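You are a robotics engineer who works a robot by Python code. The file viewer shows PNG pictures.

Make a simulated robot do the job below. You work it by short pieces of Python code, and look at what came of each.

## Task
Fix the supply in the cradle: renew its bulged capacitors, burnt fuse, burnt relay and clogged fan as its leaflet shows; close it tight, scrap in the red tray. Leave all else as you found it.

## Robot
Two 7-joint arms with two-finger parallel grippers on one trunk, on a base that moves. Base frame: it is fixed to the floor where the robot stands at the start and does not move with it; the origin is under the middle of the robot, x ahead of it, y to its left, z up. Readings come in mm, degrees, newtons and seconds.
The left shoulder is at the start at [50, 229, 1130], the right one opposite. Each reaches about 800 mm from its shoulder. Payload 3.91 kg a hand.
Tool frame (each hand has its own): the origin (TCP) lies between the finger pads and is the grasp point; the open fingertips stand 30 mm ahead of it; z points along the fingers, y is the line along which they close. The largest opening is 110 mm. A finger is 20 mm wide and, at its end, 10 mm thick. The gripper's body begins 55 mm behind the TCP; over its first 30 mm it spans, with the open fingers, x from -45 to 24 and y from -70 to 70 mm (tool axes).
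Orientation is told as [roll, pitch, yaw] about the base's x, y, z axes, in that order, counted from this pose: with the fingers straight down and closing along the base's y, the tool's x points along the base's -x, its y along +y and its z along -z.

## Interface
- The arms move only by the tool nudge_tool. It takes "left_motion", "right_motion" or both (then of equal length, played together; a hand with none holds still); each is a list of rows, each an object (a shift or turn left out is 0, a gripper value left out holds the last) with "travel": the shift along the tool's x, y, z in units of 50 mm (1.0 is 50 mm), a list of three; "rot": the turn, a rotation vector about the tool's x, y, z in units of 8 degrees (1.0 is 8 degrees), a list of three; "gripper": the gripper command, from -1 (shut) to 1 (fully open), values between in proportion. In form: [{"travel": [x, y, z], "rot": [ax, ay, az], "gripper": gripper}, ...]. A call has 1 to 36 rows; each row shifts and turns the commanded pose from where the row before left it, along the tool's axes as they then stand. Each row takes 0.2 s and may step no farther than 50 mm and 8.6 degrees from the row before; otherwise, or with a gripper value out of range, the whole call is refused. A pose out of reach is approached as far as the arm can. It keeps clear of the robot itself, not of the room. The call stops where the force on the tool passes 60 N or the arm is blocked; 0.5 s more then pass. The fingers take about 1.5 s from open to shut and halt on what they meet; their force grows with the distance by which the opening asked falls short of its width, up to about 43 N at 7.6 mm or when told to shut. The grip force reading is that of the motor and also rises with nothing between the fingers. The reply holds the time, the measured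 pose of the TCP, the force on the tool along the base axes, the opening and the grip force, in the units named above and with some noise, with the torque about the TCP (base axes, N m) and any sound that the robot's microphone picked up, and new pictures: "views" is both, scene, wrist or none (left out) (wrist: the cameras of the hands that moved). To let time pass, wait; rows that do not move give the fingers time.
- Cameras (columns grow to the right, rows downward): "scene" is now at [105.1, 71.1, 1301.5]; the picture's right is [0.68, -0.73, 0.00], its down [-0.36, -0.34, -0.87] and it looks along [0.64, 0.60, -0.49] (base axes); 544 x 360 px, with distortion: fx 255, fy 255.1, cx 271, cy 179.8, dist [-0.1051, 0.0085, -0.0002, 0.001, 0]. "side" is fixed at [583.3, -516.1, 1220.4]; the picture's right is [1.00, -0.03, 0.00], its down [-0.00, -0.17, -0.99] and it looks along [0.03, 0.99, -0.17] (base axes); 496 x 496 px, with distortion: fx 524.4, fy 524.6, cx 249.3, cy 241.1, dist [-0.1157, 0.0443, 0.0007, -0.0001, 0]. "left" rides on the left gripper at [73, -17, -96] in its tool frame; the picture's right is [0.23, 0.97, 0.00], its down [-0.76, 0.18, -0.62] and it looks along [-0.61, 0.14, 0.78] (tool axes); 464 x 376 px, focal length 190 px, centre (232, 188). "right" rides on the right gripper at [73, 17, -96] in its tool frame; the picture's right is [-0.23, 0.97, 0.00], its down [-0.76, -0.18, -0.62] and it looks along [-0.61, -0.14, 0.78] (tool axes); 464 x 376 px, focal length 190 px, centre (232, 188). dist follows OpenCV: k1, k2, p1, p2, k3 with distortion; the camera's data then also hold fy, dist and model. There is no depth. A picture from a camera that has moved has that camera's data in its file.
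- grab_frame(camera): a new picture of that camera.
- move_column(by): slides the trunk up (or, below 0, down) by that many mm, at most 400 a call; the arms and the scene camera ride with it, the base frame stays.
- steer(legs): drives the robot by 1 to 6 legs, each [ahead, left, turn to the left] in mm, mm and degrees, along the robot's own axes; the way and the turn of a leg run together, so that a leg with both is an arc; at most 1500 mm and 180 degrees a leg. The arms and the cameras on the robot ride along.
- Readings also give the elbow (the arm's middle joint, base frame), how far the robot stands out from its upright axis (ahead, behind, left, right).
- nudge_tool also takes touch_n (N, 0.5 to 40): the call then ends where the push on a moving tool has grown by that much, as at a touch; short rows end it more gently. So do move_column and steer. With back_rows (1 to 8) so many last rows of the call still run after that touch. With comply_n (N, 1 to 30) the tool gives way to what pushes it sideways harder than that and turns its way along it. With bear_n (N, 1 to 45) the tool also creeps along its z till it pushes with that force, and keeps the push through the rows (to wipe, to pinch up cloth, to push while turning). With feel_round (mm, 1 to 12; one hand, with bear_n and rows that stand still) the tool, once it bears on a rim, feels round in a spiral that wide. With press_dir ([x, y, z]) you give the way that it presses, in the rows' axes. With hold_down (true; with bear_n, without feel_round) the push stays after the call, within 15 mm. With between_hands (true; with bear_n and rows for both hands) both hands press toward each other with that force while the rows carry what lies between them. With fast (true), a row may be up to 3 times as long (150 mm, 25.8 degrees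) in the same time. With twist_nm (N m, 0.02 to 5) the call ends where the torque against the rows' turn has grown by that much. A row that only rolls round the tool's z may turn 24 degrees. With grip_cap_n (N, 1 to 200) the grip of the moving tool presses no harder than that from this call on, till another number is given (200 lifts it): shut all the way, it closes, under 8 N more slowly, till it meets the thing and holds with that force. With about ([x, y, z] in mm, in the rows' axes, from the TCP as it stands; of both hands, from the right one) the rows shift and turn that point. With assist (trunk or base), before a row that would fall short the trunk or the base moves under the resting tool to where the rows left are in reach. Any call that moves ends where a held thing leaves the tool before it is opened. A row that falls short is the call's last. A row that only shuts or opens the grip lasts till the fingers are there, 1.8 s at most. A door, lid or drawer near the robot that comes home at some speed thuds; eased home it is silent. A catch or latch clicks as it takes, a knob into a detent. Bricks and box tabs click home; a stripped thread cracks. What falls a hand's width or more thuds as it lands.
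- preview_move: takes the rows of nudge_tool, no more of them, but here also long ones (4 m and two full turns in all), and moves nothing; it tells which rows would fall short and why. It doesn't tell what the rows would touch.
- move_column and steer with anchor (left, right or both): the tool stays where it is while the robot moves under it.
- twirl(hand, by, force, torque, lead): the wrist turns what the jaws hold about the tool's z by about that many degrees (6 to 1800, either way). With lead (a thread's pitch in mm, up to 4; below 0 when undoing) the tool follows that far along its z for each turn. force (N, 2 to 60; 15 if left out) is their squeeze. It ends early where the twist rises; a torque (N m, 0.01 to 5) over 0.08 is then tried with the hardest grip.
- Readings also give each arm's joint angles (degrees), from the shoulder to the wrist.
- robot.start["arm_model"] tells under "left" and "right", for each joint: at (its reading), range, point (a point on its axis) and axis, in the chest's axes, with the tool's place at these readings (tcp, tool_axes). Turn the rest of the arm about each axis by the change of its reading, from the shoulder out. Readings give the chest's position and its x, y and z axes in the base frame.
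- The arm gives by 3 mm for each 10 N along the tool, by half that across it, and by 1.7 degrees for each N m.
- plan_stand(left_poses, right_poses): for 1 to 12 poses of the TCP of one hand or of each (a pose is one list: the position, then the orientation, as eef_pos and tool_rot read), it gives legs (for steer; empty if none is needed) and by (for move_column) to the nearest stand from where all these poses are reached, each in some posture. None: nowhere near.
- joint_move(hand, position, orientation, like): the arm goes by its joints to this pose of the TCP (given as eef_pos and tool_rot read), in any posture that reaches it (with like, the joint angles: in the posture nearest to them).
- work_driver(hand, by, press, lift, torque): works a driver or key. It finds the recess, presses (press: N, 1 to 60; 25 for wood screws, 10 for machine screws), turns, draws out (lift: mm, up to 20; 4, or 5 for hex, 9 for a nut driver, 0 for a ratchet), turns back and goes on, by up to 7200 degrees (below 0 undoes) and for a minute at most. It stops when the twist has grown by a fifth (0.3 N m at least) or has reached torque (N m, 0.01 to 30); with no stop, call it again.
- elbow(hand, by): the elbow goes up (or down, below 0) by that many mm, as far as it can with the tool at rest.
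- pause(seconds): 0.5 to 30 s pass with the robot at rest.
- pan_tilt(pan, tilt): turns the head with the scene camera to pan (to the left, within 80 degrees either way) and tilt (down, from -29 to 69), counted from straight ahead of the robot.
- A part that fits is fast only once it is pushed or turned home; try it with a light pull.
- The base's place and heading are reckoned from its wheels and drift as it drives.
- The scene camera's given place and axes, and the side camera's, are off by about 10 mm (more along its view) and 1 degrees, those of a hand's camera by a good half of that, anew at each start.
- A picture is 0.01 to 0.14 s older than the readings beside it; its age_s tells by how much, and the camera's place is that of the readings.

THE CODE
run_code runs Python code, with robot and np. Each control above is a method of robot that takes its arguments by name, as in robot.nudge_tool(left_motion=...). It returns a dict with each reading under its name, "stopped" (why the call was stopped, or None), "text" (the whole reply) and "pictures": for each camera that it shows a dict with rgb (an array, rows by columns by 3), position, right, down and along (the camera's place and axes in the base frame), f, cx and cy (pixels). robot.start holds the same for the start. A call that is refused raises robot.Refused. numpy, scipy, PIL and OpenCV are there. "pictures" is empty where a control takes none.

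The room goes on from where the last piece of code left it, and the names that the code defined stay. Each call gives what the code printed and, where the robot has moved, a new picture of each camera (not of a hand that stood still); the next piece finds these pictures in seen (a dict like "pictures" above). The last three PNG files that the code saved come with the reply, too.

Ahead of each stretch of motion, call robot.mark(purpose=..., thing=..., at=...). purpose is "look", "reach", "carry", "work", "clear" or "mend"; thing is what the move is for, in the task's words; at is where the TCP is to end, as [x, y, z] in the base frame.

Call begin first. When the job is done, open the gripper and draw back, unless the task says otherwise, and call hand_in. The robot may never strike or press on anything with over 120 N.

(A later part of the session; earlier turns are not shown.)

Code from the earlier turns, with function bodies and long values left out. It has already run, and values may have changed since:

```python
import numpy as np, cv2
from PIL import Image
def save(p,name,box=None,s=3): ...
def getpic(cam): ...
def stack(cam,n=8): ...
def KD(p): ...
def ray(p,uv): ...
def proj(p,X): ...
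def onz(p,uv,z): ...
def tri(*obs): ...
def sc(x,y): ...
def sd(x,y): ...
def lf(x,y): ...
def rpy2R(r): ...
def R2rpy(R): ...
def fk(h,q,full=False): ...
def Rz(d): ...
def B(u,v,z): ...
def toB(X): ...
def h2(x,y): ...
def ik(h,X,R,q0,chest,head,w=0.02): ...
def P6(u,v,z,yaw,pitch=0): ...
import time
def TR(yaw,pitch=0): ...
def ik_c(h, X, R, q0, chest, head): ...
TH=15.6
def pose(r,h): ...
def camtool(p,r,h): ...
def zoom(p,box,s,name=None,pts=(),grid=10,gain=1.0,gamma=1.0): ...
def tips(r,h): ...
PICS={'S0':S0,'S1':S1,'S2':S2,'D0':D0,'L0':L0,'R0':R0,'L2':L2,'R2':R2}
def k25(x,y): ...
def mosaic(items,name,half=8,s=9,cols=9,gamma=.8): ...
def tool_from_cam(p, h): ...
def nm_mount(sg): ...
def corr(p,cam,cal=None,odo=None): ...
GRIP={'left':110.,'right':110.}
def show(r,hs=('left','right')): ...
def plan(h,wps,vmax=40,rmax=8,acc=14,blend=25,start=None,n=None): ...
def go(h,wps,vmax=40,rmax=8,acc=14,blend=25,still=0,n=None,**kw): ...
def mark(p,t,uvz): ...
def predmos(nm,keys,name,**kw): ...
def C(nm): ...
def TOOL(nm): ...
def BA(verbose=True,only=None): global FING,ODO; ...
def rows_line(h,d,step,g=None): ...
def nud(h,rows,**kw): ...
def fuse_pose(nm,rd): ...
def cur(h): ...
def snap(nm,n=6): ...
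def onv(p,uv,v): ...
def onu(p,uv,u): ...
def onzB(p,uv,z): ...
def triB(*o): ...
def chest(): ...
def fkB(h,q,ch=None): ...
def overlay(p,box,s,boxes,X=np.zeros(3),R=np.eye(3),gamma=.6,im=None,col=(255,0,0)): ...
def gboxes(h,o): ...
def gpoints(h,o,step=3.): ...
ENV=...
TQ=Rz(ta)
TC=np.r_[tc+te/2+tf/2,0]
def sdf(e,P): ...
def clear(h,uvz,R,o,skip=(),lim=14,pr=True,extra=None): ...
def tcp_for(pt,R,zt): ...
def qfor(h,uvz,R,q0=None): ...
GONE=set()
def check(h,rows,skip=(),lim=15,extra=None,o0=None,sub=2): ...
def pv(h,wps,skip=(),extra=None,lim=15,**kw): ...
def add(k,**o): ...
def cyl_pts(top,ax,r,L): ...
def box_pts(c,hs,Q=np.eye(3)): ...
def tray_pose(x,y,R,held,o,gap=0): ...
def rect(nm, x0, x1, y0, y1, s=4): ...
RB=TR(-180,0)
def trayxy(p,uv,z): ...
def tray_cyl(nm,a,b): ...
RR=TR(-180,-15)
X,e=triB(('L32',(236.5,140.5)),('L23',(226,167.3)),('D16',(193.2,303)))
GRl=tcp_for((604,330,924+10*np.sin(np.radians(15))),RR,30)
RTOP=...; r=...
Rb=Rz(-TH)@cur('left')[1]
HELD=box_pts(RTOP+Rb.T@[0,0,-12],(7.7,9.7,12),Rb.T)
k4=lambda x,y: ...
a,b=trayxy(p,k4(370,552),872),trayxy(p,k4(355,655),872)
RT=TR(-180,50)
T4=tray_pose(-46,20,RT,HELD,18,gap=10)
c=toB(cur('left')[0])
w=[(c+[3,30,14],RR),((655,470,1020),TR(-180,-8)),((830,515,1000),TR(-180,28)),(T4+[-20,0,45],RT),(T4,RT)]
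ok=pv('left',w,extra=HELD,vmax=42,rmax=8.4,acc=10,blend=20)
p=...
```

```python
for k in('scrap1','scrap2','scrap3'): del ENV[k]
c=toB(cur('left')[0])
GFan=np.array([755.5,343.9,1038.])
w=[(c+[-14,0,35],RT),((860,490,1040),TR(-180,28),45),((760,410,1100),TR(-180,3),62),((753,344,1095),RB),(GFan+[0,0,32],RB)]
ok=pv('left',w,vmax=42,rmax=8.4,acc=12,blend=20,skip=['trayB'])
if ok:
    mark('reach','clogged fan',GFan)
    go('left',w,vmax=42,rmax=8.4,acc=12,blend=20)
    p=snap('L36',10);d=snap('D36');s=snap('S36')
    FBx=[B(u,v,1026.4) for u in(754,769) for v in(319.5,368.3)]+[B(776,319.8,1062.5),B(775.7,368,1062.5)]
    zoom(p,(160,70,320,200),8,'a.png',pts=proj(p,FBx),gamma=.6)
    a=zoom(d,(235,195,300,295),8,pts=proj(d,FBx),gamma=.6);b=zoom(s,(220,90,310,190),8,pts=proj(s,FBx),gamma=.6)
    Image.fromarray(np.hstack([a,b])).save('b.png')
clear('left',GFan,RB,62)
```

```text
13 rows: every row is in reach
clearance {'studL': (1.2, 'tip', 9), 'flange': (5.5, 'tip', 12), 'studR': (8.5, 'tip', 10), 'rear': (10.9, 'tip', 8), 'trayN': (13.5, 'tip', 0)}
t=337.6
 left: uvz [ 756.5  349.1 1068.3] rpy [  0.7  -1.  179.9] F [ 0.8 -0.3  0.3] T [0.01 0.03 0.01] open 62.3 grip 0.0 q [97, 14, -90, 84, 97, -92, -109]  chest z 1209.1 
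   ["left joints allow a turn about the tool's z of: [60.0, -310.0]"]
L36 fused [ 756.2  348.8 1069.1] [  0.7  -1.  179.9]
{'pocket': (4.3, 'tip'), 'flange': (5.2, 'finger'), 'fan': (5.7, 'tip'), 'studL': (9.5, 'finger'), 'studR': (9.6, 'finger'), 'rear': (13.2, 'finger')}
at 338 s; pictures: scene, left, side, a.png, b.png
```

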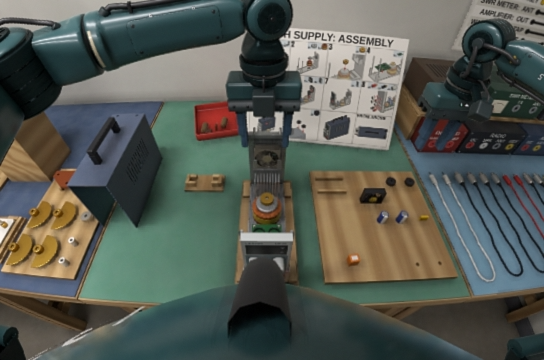

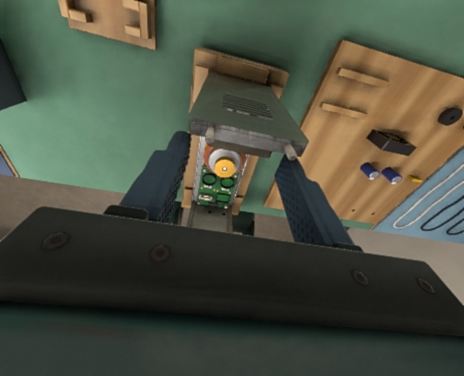

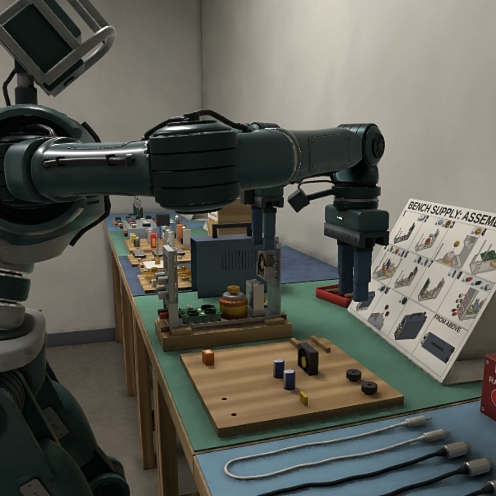

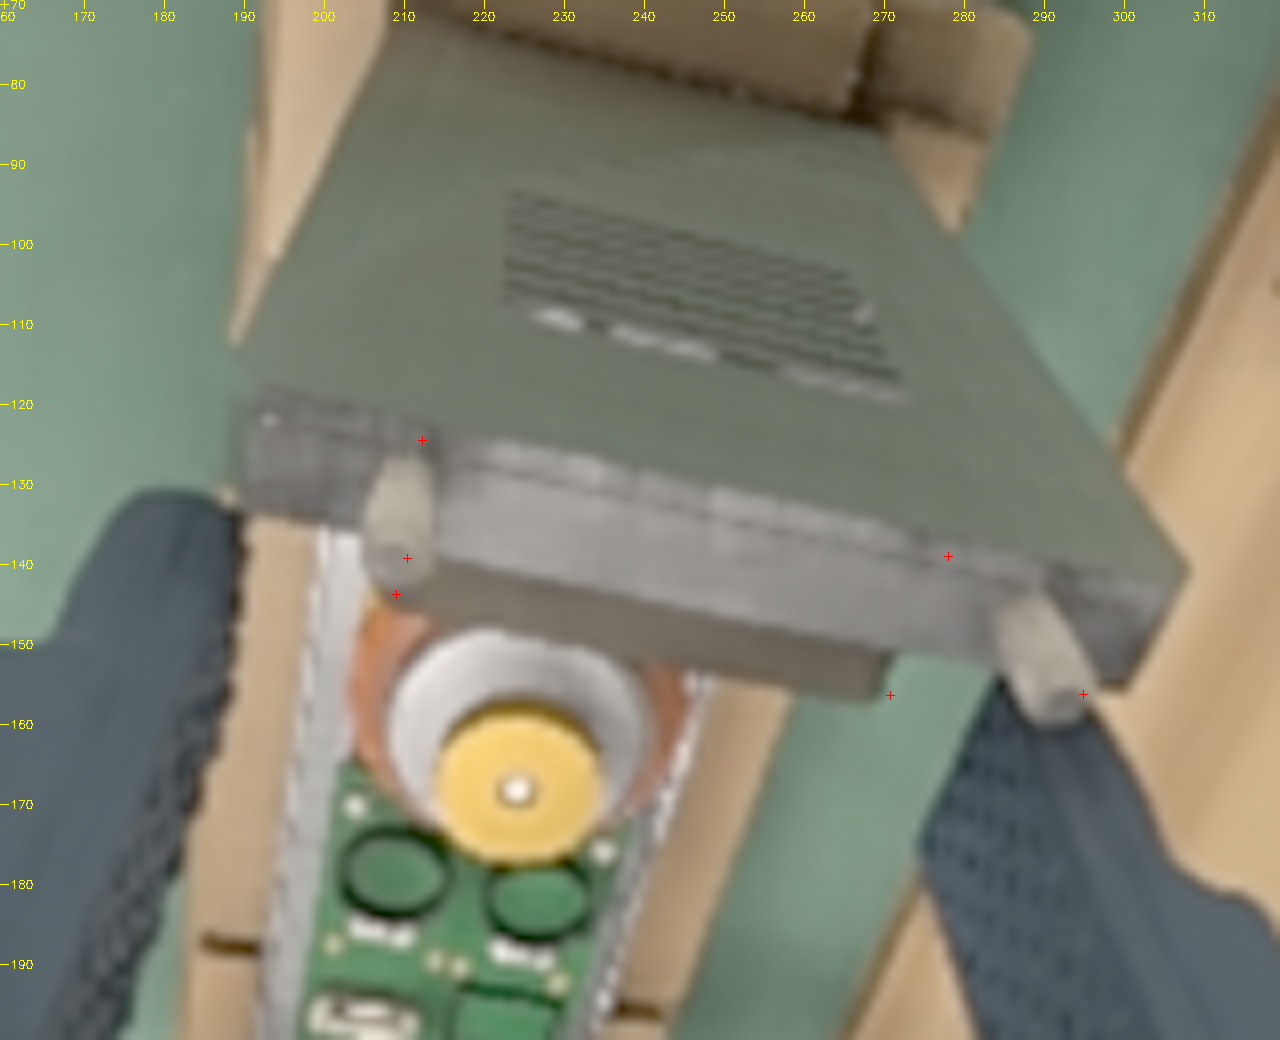

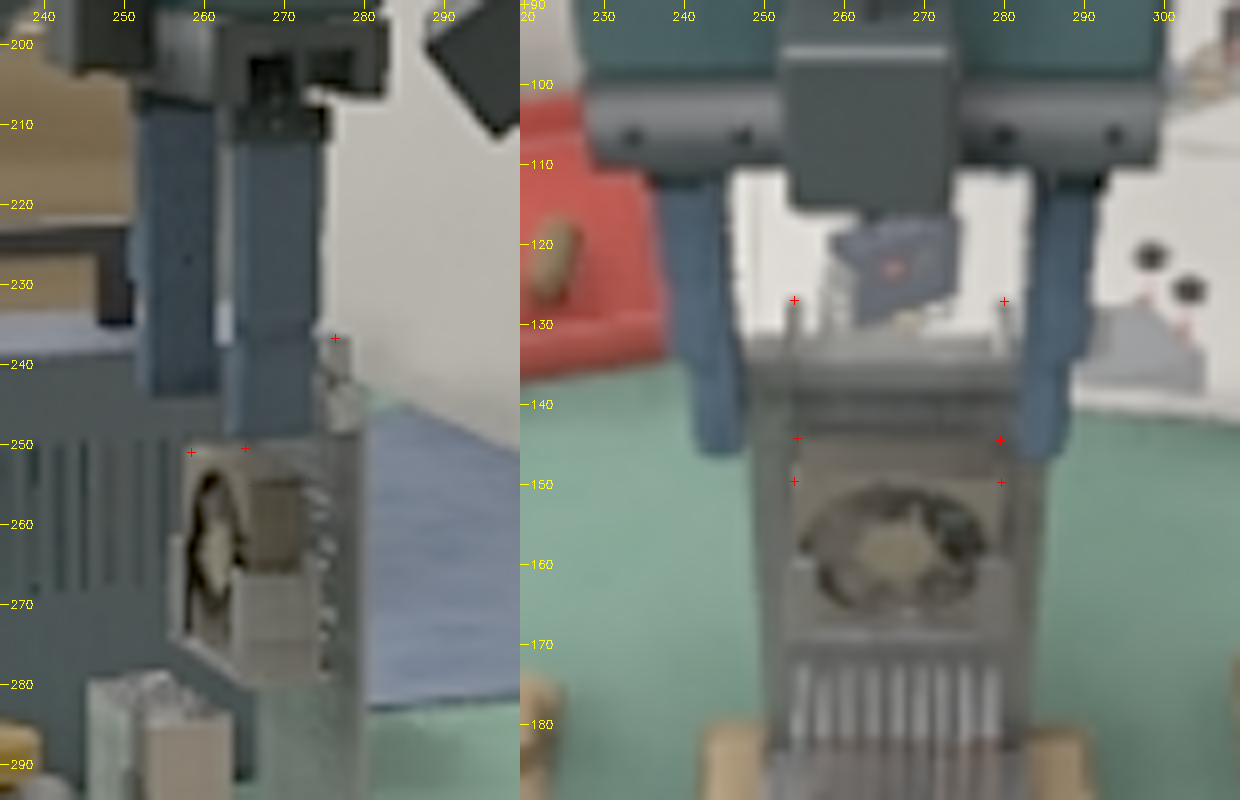

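```python
def pv(h,wps,skip=(),extra=None,lim=15,need=4,**kw):
    rows,g=plan(h,wps,**kw);t=robot.preview_move(**{h+'_motion':rows})['text'];print(len(rows),'rows:',t)
    w=check(h,rows,skip,lim,extra)
    return 'every row is in reach' in t and all(v[0]>=need for v in w.values())
w=[(GFan+[0,0,20],RB),(GFan,RB,58)]
if pv('left',w,vmax=10,acc=5,blend=6,need=3):
    r=go('left',w,vmax=10,acc=5,blend=6,touch_n=4)
    if not r['stopped']:
        r=nud('left',[{'gripper':-1},{},{}])
        p=snap('L37',6);d=snap('D37');s=snap('S37');Xt,R=TOOL('L37');FANG=toB(Xt)
        a=zoom(d,(235,195,300,295),8,gamma=.6);b=zoom(s,(220,90,310,190),8,gamma=.6)
        Image.fromarray(np.hstack([a,b])).save('b.png')
```

```text
5 rows: every row is in reach
clearance {'fan': (3.7, 'tip', 4), 'pocket': (4.0, 'tip', 4), 'flange': (5.2, 'tip', 0), 'studR': (7.6, 'finger', 0), 'studL': (8.4, 'finger', 4), 'rear': (13.2, 'tip', 0)}
t=339.4
 left: uvz [ 758.6  341.5 1039.2] rpy [  0.    0.5 179.9] F [ 0.9 -0.1  0.2] T [-0.01  0.01 -0.01] open 58.3 grip 0.0 q [94, 12, -92, 84, 94, -89, -108]  chest z 1209.1 
   ["left joints allow a turn about the tool's z of: [60.0, -280.0]"]
t=340.3
 left: uvz [ 757.4  342.1 1038.3] rpy [  -0.4    0.3 -179.8] F [-0.1  2.7  0. ] T [ 0.08 -0.03  0.02] open 48.8 grip 43.0 q [94, 12, -92, 84, 94, -90, -108]  chest z 1209.1 
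   ["left joints allow a turn about the tool's z of: [60.0, -280.0]"]
L37 fused [ 757.   342.  1038.2] [  -0.4    0.3 -180. ]
at 340 s; pictures: scene, left, side, b.png
```

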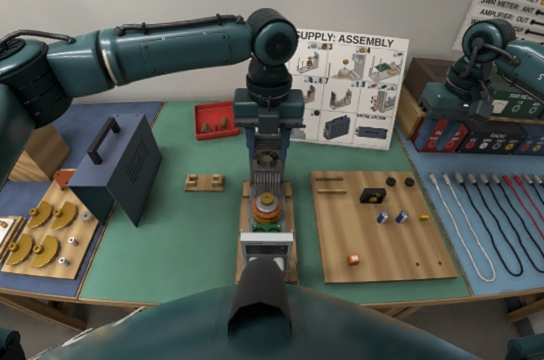

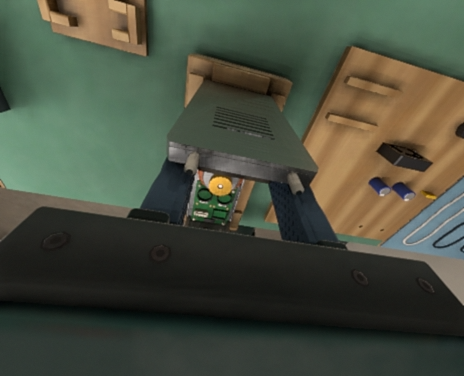

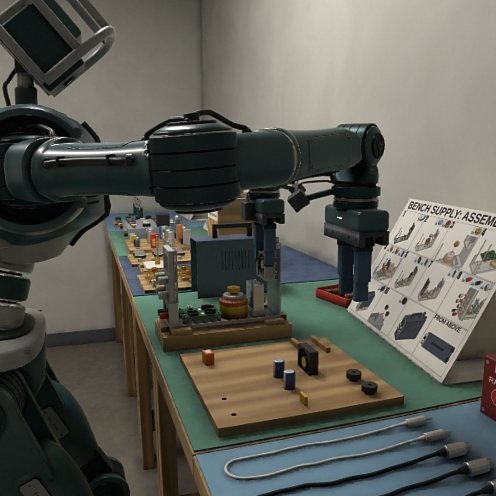

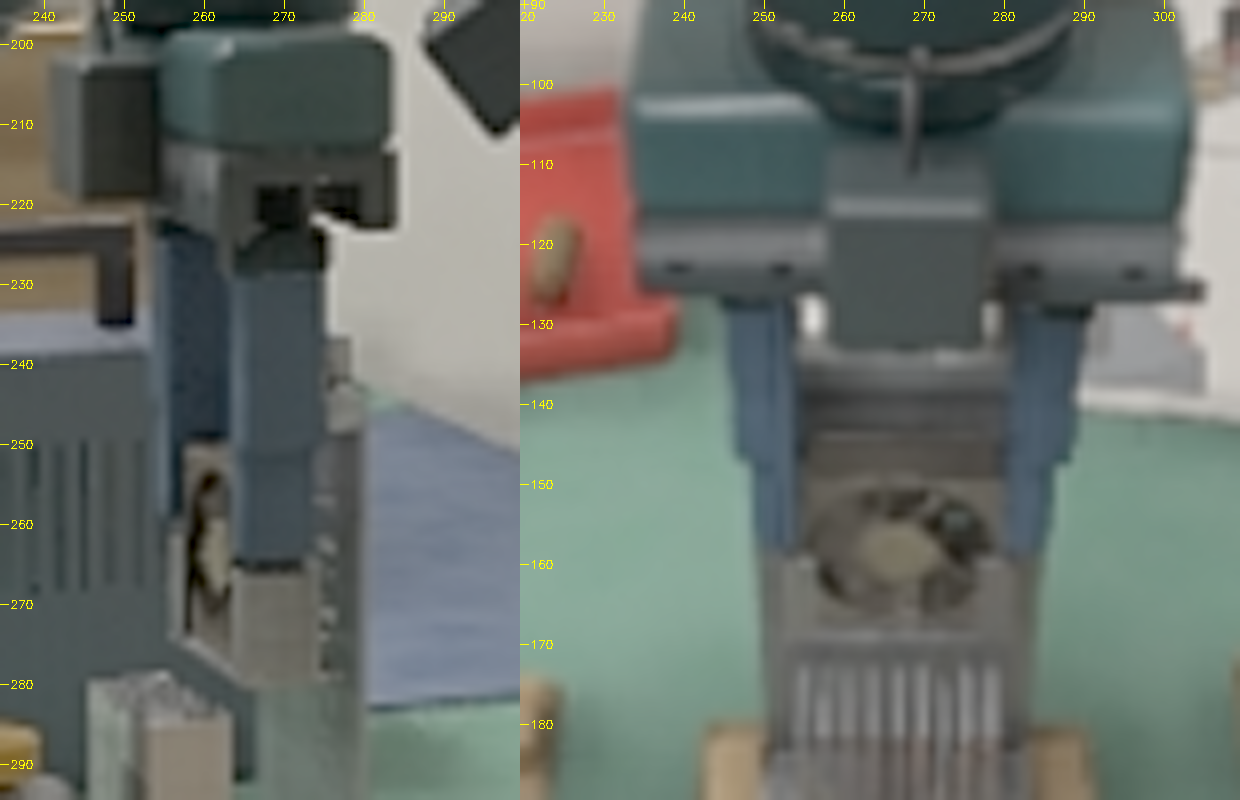

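```python
FTOP=R.T@(B(761.5,343.3,1026.4)-Xt);print(FTOP)
mark('work','clogged fan',FANG+[0,0,36])
r=nud('left',rows_line('left',(-.5,1,12),2)+rows_line('left',(-1.2,0,24),4),touch_n=35)
p=snap('L38',6);d=snap('D38',10);s=snap('S38',10)
a=zoom(d,(235,195,300,295),8,gamma=.6);b=zoom(s,(220,90,310,190),8,gamma=.6)
Image.fromarray(np.hstack([a,b])).save('b.png')
```

```text
[ 4.48 -1.18 11.88]
t=343.4
 left: uvz [ 756.   344.  1073.1] rpy [ -0.3   0.4 179.9] F [ 0.2  0.  -0.5] T [ 0.   -0.02 -0.01] open 48.8 grip 43.6 q [96, 13, -90, 84, 96, -92, -108]  chest z 1216.5 
   ["left joints allow a turn about the tool's z of: [60.0, -310.0]"]
L38 fused [ 754.7  343.6 1073. ] [ -0.3   0.4 179.9]
at 343 s; pictures: scene, left, side, b.png
```

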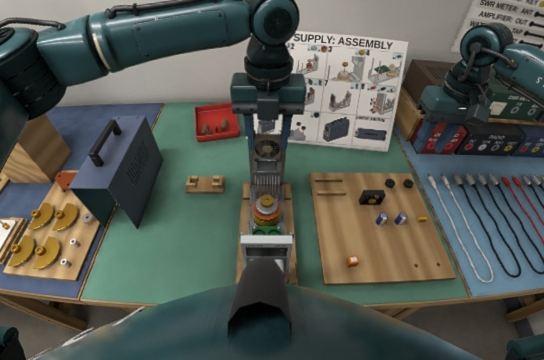

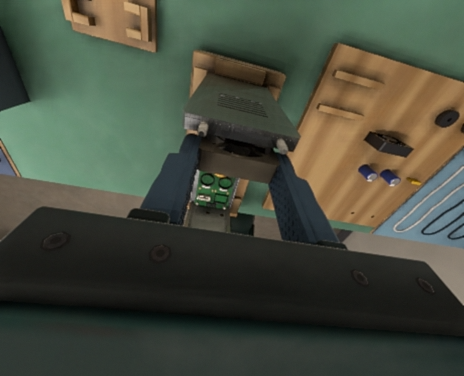

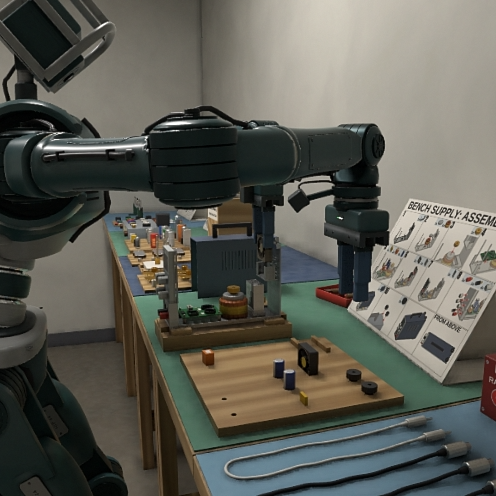

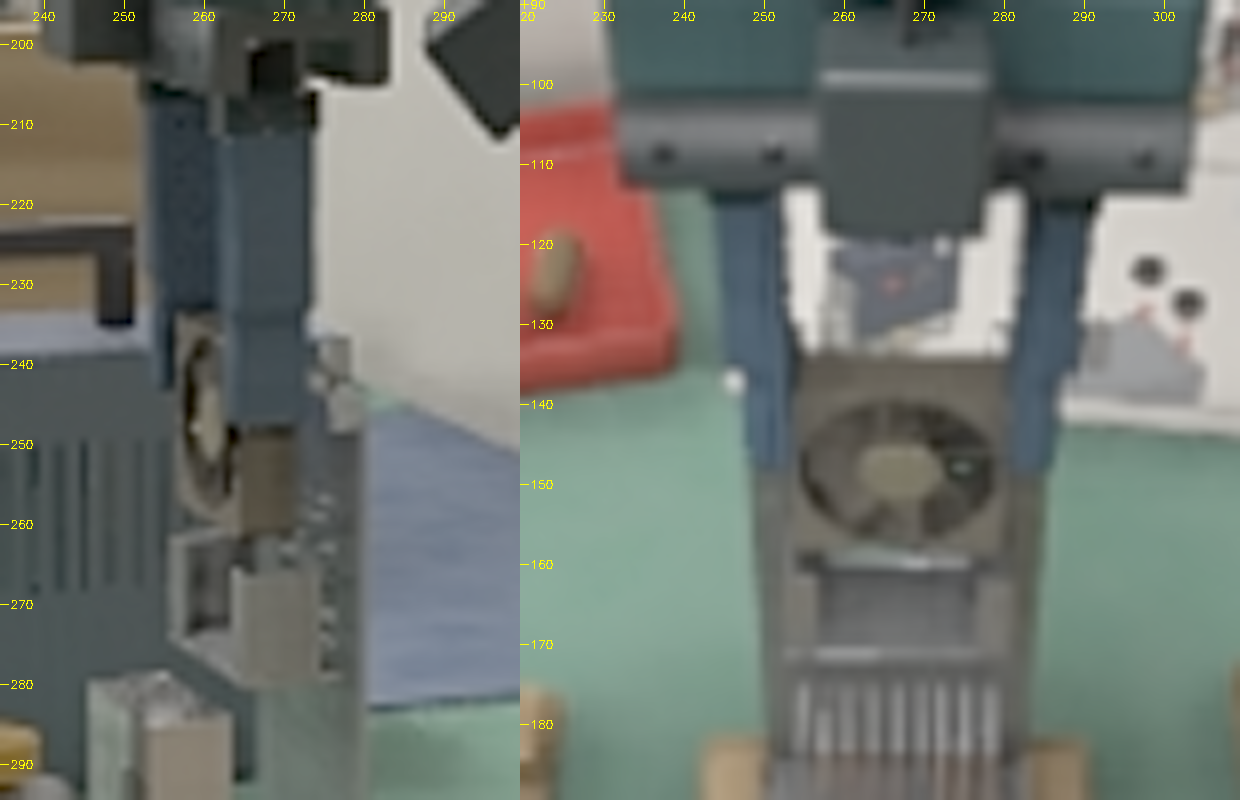

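```python
GONE.add('fan');GRIP['left']=0
HELD=box_pts((4.5,0,37),(7.7,25,25))
tray_cyl('scrap1',(-4,-29),(-43,-21));tray_cyl('scrap2',(-17,38),(-58,45))
RT=TR(-180,52);T5=tray_pose(10,12,RT,HELD,49,gap=2.5);print(T5);clear('left',T5,RT,58,extra=HELD,lim=10)
c=toB(cur('left')[0])
w=[(c+[-16,2,10],RB),((733,400,1088),RB),((760,470,1080),TR(-180,10)),((900,520,1010),TR(-180,36)),(T5+[-22,0,48],RT),(T5+[0,0,12],RT)]
ok=pv('left',w,extra=HELD,vmax=40,rmax=8.4,acc=10,blend=18,need=3)
if ok:
    mark('carry','clogged fan',T5)
    go('left',w,vmax=40,rmax=8.4,acc=10,blend=18)
    r=nud('left',rows_line('left',(0,0,-18),2),touch_n=2.5)
    p=snap('L39',4);save(p,'a.png',(100,0,400,230),4)
```

```text
[1044.84  522.02  905.19]
{'scrap1': (-1.2, 'tip'), 'trayB': (2.5, 'held'), 'trayL': (5.4, 'tip'), 'table': (6.0, 'held')}
16 rows: every row is in reach
clearance {'scrap1': (10.8, 'tip', 15), 'pocket': (11.9, 'held', 0), 'flange': (11.9, 'held', 0), 'trayL': (13.9, 'tip', 15), 'studR': (14.0, 'held', 0), 'studL': (14.0, 'held', 0), 'trayB': (14.5, 'held', 15)}
t=347.0
 left: uvz [1045.6  520.8  916.5] rpy [   0.3   51.7 -179.7] F [ 0.1 -0.8  0.5] T [-0.01 -0.01  0.01] open 48.8 grip 43.0 q [75, 13, -98, 38, 46, -29, -124]  chest z 1216.1 
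   ["left joints allow a turn about the tool's z of: [60.0, -360.0]"]
t=349.2 STOPPED: stopped in row 8 (left hand): the force on the tool changed by as much as was asked; the commanded pose now lies on the row's line, as far along as the tool got
 left: uvz [1045.6  520.7  904.6] rpy [   0.2   51.7 -179.7] F [-0.2  0.1  0.3] T [ 0.03 -0.06  0.02] open 48.8 grip 43.1 q [73, 12, -98, 35, 46, -28, -124]  chest z 1216.1 
   ["left joints allow a turn about the tool's z of: [60.0, -360.0]", "stopped in row 8 (left hand): the force on the tool changed by as much as was asked; the commanded pose now lies on the row's line, as far along as the tool got"]
L39 fused [1045.4  520.9  904.8] [   0.1   51.8 -179.8]
at 349 s; pictures: scene, left, side, a.png
```

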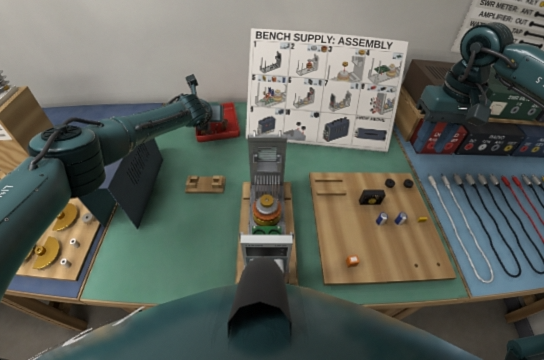

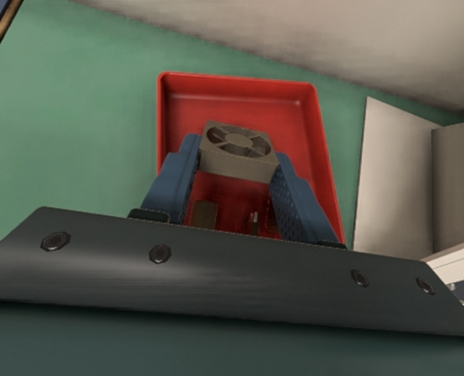

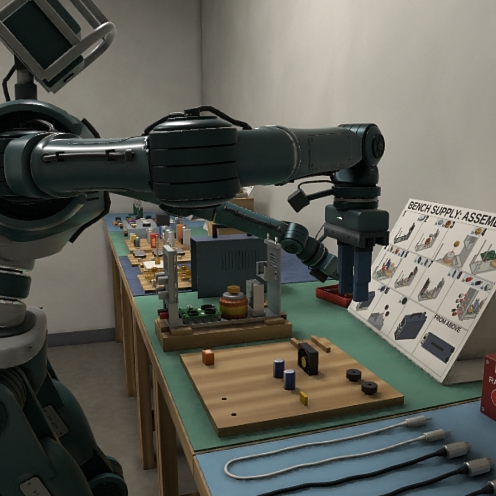

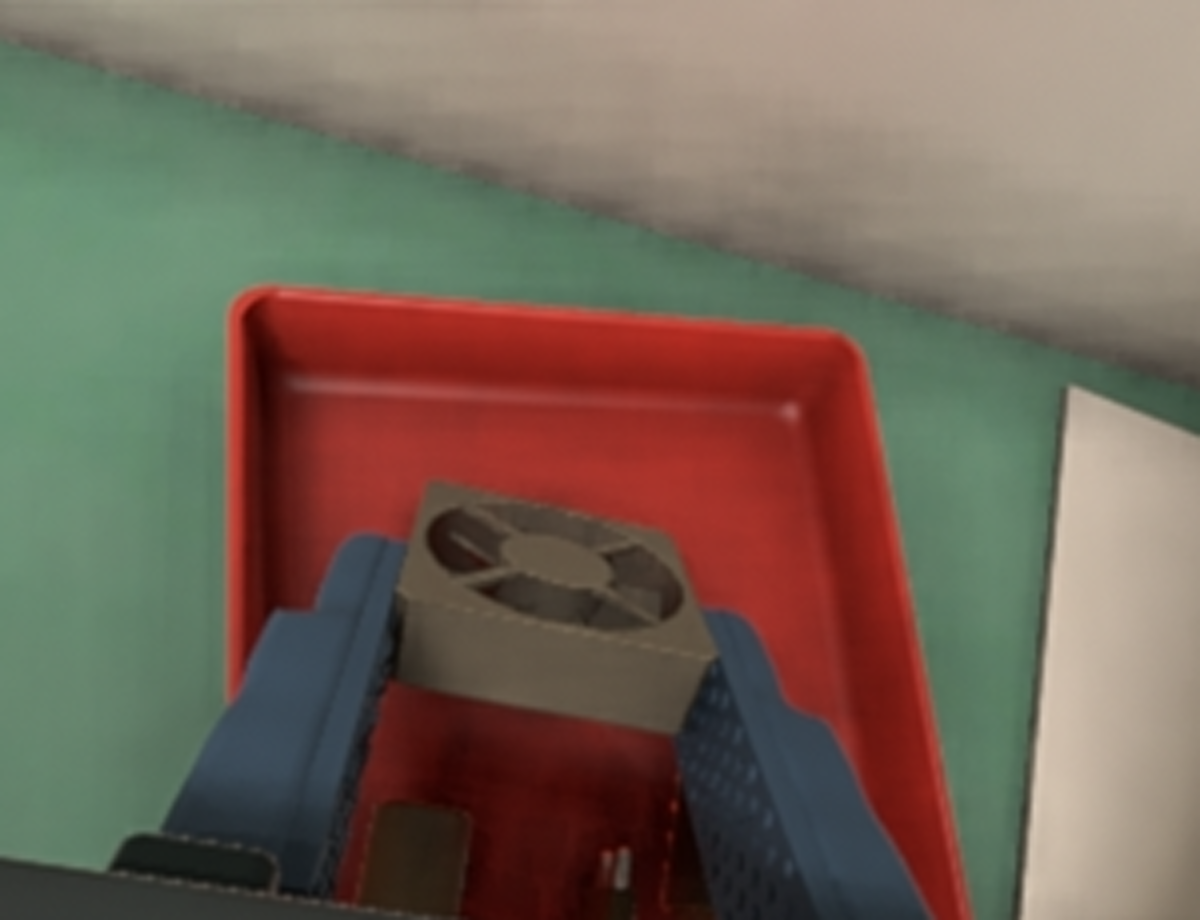

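```python
c=toB(cur('left')[0])
mark('clear','clogged fan',c+[-90,10,100])
robot.nudge_tool(left_motion=[{'gripper':57/55-1},{}]);GRIP['left']=57
w=[(c+[-6,0,26],RT),(c+[-90,10,100],TR(-176,42))]
go('left',w,vmax=36,acc=12,blend=12)
p=snap('L40',8);save(p,'a.png',(100,0,400,230),4)
r_=snap('R40',12)
zoom(r_,(160,0,360,100),7,'b.png',gamma=.7)
zoom(PICS['R12'],(150,0,350,110),7,'c.png',gamma=.7);
```

```text
t=351.7
 left: uvz [ 955.2  534.  1002.4] rpy [   0.2   42.3 -175.9] F [-0.3 -0.6  0.3] T [ 0.01 -0.03 -0.01] open 57.0 grip 0.0 q [85, 33, -95, 78, 50, -57, -116]  chest z 1216.1 
   ["left joints allow a turn about the tool's z of: [70.0, -360.0]"]
L40 fused [ 954.7  533.1 1002. ] [   0.1   42.3 -176. ]
R40 fused [ 780.8   10.1 1048. ] [ 0.3  0.  -0.2]
at 352 s; pictures: scene, left, side, a.png, b.png, c.png
```

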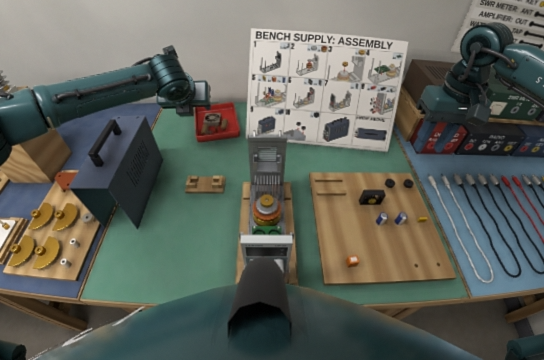

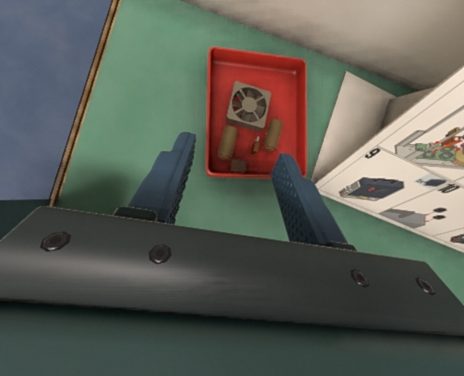

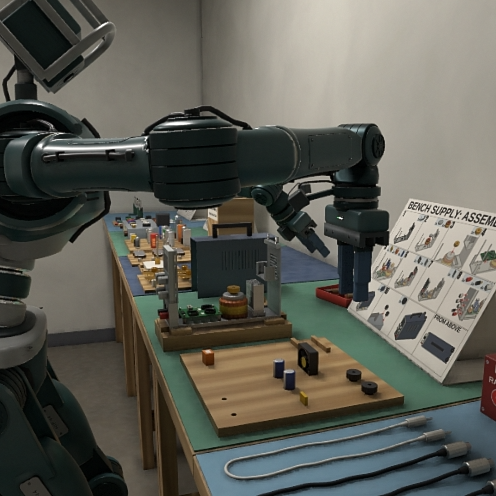

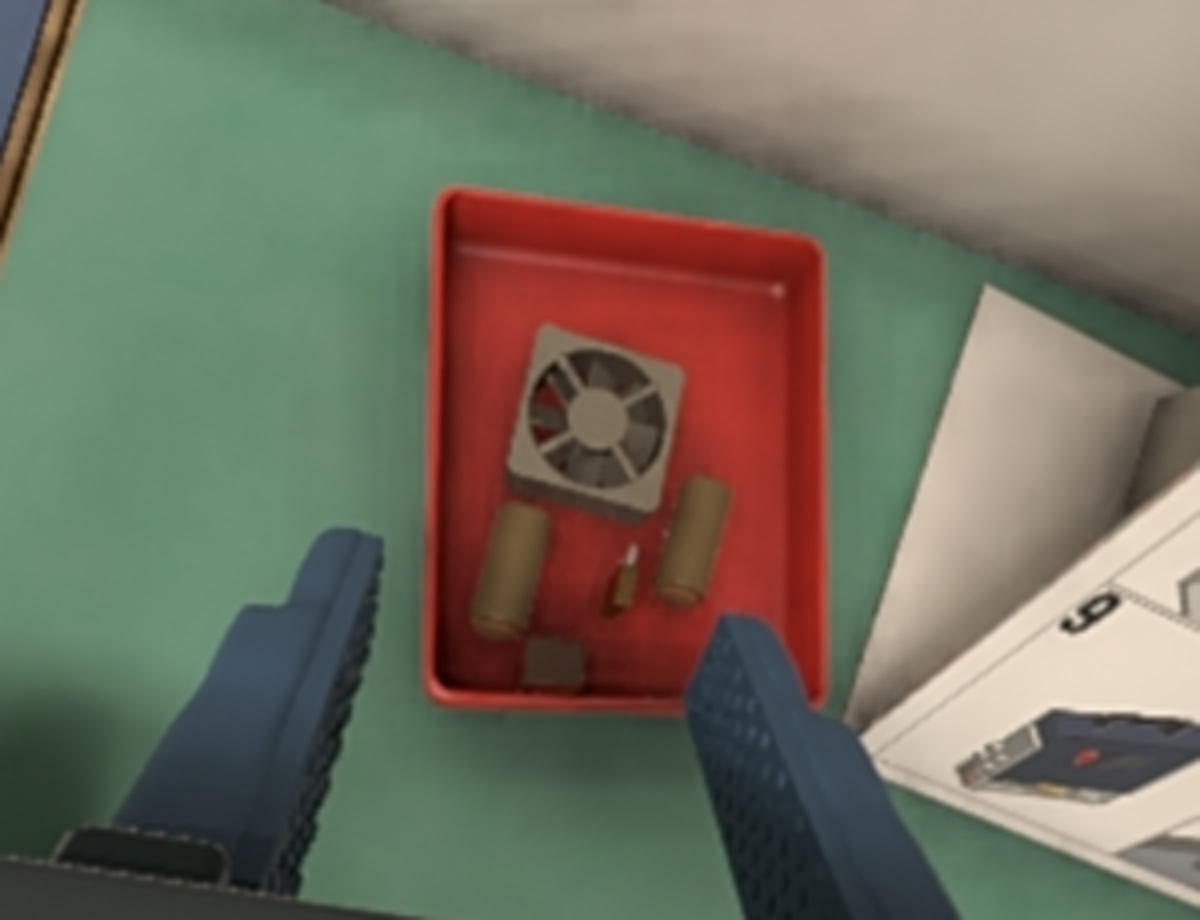

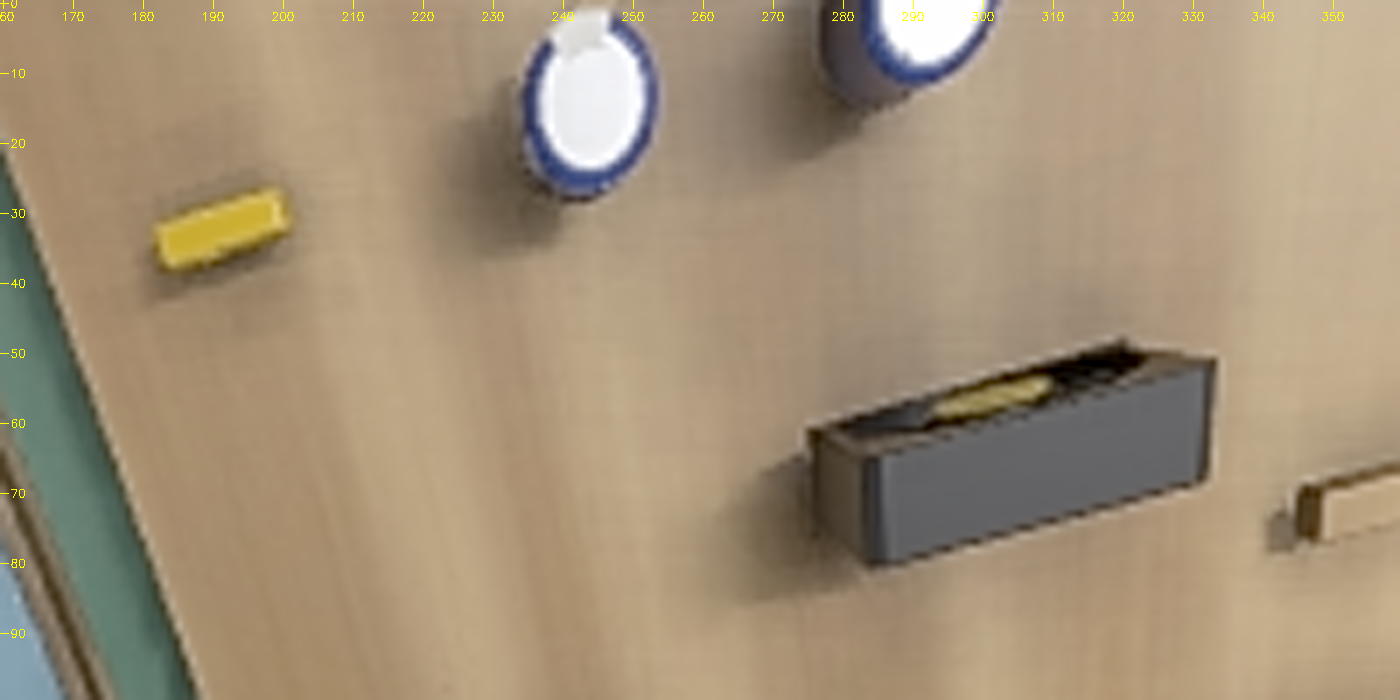

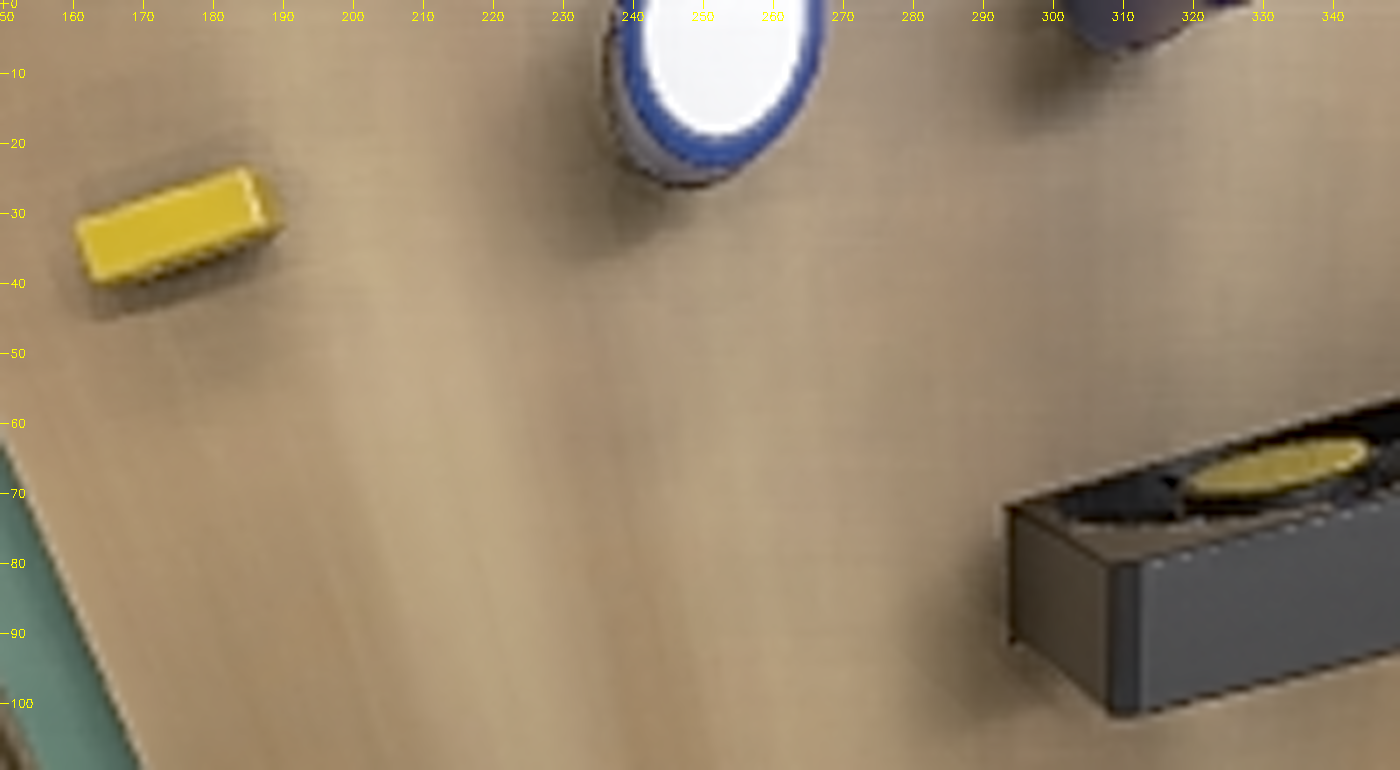

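```python
add('smd1',L17=(206.7,105.4),L23=(191.5,136.9),L27=(258.1,111.7),L32=(193.2,98),L34=(193.3,97.2),L25=(191.5,139.3),L20=(211.5,102),L30=(268.8,97.7))
add('smd2',L17=(211.8,124.3),L32=(220.8,104.3),L34=(220.2,103.9),L27=(251,123.8),L20=(216.6,122.6),L30=(258.3,114.3))
add('smd3',L17=(213,128.2),L32=(227,106),L34=(226.3,105.2),L27=(249.6,126.3),L20=(217.5,126.6),L30=(257,117.2))
add('pinFL',L17=(171.5,109.3),L27=(217.1,104.7),L32=(189.7,134.4),L34=(190.2,133),L25=(187.9,168),L20=(173.2,106))
add('pinRL',L17=(248,103.6),L27=(301,125.3),L23=(195.3,97.8),L25=(195,99.9),L20=(256.6,99.5))
add('pinRR',L17=(250.8,143.9),L34=(270.5,63.1),L23=(249,111),L25=(249.4,113.2))
add('relay',L23=k25(858,443),L32=k25(945,375))
add('hole1',L23=k25(1035,474),L32=k25(1146,413));add('hole2',L23=k25(1103,487));add('tnut',L23=k25(583,149));add('oR',L23=(235,141.7))
add('nfuse',R12=(173.9,31.7),R40=(191.4,32.2),D0=sd(695,857),R8=(386.5,188.8))
add('cap2',R40=(244,13.8))
add('fanA',R40=(282.8,64.9),R12=(307.5,80.2));add('fanB',R40=(283.2,81),R12=(307.7,101.8));add('fanC',R40=(333.5,50.7));add('fanD',R40=(332.3,68.3))
t=time.time();BA(only=['oL','oR','smd1','smd2','smd3','pinFL','pinRL','pinRR','nfuse','cap1','cap2','relay','fanA','fanB','fanC','fanD','orelay','ofuse','ofanFL','ofanFR','scrL','scrR']);print(time.time()-t)
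```

```text
scene [ 1.93 -2.08 -8.8   0.63  0.71 -0.52] +- [0.77 1.1  0.88 0.11 0.09 0.08]
side [-11.15  -3.89  -7.75   0.24   0.41   0.45] +- [2.19 2.56 2.01 0.14 0.12 0.12]
left [-3.34  2.32 11.09 -0.49  0.2   0.15] +- [0.28 0.56 0.67 0.11 0.08 0.07]
right [-0.88 -3.31  2.28 -0.31  0.29  0.1 ] +- [0.22 0.54 0.7  0.08 0.07 0.07]
odo [-4.16 -7.17 -0.14] finger [ 1.1  -0.55 -0.14] [0.14 0.78 0.12]
relay [596.8 175.  895.5] [0.4 0.5 0.9]
cap1 [693.5  88.4 900.3] [0.4 0.5 0.9]
cap2 [694.   43.3 900.3] [0.4 0.5 0.9]
scrR [ 775.9  319.8 1064.8] [0.5 0.3 0.9]
scrL [ 775.6  368.  1064.8] [0.4 0.3 0.9]
fanA [741.4  73.6 910. ] [0.3 0.3 1. ]
fanB [756.1  73.6 909.6] [0.4 0.3 1. ]
fanC [740.7 122.5 911.9] [0.3 0.6 1.1]
fanD [756.  122.8 911.1] [0.3 0.4 0.9]
oL [638.8 358.5 955.1] [0.4 0.7 0.9]
oR [639.1 329.5 954.9] [0.4 0.5 0.8]
ofanFL [ 753.   368.3 1027.5] [0.8 0.6 0.9]
ofanFR [ 754.2  319.5 1026.8] [0.7 0.7 0.9]
ofuse [602.6 357.4 936.7] [0.5 1.  1.1]
orelay [604.2 329.6 938.8] [0.7 0.5 1.1]
smd1 [617.3 367.3 917.3] [0.3 0.3 0.7]
smd2 [617.3 346.2 917.4] [0.3 0.4 0.7]
smd3 [617.4 341.3 917.5] [0.3 0.4 0.7]
pinFL [584.6 367.7 919.9] [0.4 0.4 0.7]
pinRL [654.5 367.6 919.7] [0.3 0.4 0.7]
pinRR [654.5 319.7 919.8] [0.4 0.5 1.1]
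nfuse [694.2 -11.3 887.3] [0.4 0.5 1.1]
D0 rms 0.23 {}; D16 rms 0.28 {}; D3 rms 0.93 {'tip17': [1.9, 0.7]}; L0 rms 0.40 {'knob': [0.0, 1.3]}; L12 rms 0.23 {}; L17 rms 0.17 {}; L2 rms 0.32 {}; L20 rms 0.18 {}; L23 rms 0.13 {}; L25 rms 0.09 {}; L27 rms 0.15 {}; L30 rms 0.31 {}; L32 rms 0.20 {}; L34 rms 0.11 {}; R0 rms 0.25 {}; R12 rms 0.19 {}; R2 rms 0.25 {}; R3 rms 0.31 {'tip11': [-0.0, -1.0]}; R4 rms 0.16 {}; R40 rms 0.18 {}; R6 rms 0.19 {}; R7 rms 0.20 {}; R8 rms 0.21 {}; S0 rms 0.28 {}; S1 rms 0.68 {'scrL': [-1.7, 0.8], 'bdNR': [-0.2, -1.3], 'bdFL': [0.1, 1.4], 'cvFR': [0.7, -1.0]}; S16 rms 0.20 {}; S2 rms 0.40 {'lfBR': [0.1, 1.2]}; S3 rms 0.10 {}; S8 rms 0.10 {}; 30.25829792022705
at 352 s; pictures: none, as the robot has not moved
```

```python
def ortho(nm,u0,u1,v0,v1,z,s=10,gamma=.55,marks=(),circ=(),rects=()):
    vs,us=np.meshgrid(np.arange(v1,v0,-1/s),np.arange(u1,u0,-1/s))
    P=np.stack([us,vs,np.full_like(us,z)],-1)
    uv=proj(C(nm),P.reshape(-1,3)@Rz(TH).T).reshape(us.shape+(2,)).astype(np.float32)
    im=cv2.remap(PICS[nm]['rgbf'],uv[...,0],uv[...,1],cv2.INTER_CUBIC)
    im=np.clip(255*(np.clip(im,0,255)/255)**gamma,0,255).astype(np.uint8)
    T=lambda u,v:(int(round((v1-v)*s)),int(round((u1-u)*s)))
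    for v in range(int(np.ceil(v0/5))*5,int(v1),5): cv2.line(im,(T(0,v)[0],0),(T(0,v)[0],6),(255,255,0));cv2.putText(im,str(v),(T(0,v)[0]-11,18),0,.36,(255,255,0))
    for u in range(int(np.ceil(u0/5))*5,int(u1),5): cv2.line(im,(0,T(u,0)[1]),(6,T(u,0)[1]),(255,255,0));cv2.putText(im,str(u),(8,T(u,0)[1]+4),0,.36,(255,255,0))
    for u,v in marks: cv2.drawMarker(im,T(u,v),(255,0,0),cv2.MARKER_CROSS,9,1)
    for u,v,r in circ: cv2.circle(im,T(u,v),int(round(r*s)),(255,0,0),1)
    for u,v,a,b in rects: cv2.rectangle(im,T(u-a,v-b),T(u+a,v+b),(255,0,0),1)
    cv2.putText(im,f'{nm} z{z}',(40,im.shape[0]-8),0,.5,(255,255,0))
    return im
cc=[(639.2,358.4,10.2),(639.2,329.2,10.2)];rr=[(604.3,329.6,9.5,11.5),(603.4,356.8,4.5,10)]
ims=[ortho(n,590,654,314,373,921.5,7.5,circ=cc,rects=rr) for n in('L34','L32','L25','L20','L30','L36')]
Image.fromarray(np.vstack([np.hstack(ims[:3]),np.hstack(ims[3:])])).save('a.png')
ims=[ortho(n,592,616,342,372,z,15) for z in(922,924) for n in('L34','L32','L30')]
Image.fromarray(np.vstack([np.hstack(ims[:3]),np.hstack(ims[3:])])).save('b.png')
```

```text
at 352 s; pictures: a.png, b.png
```

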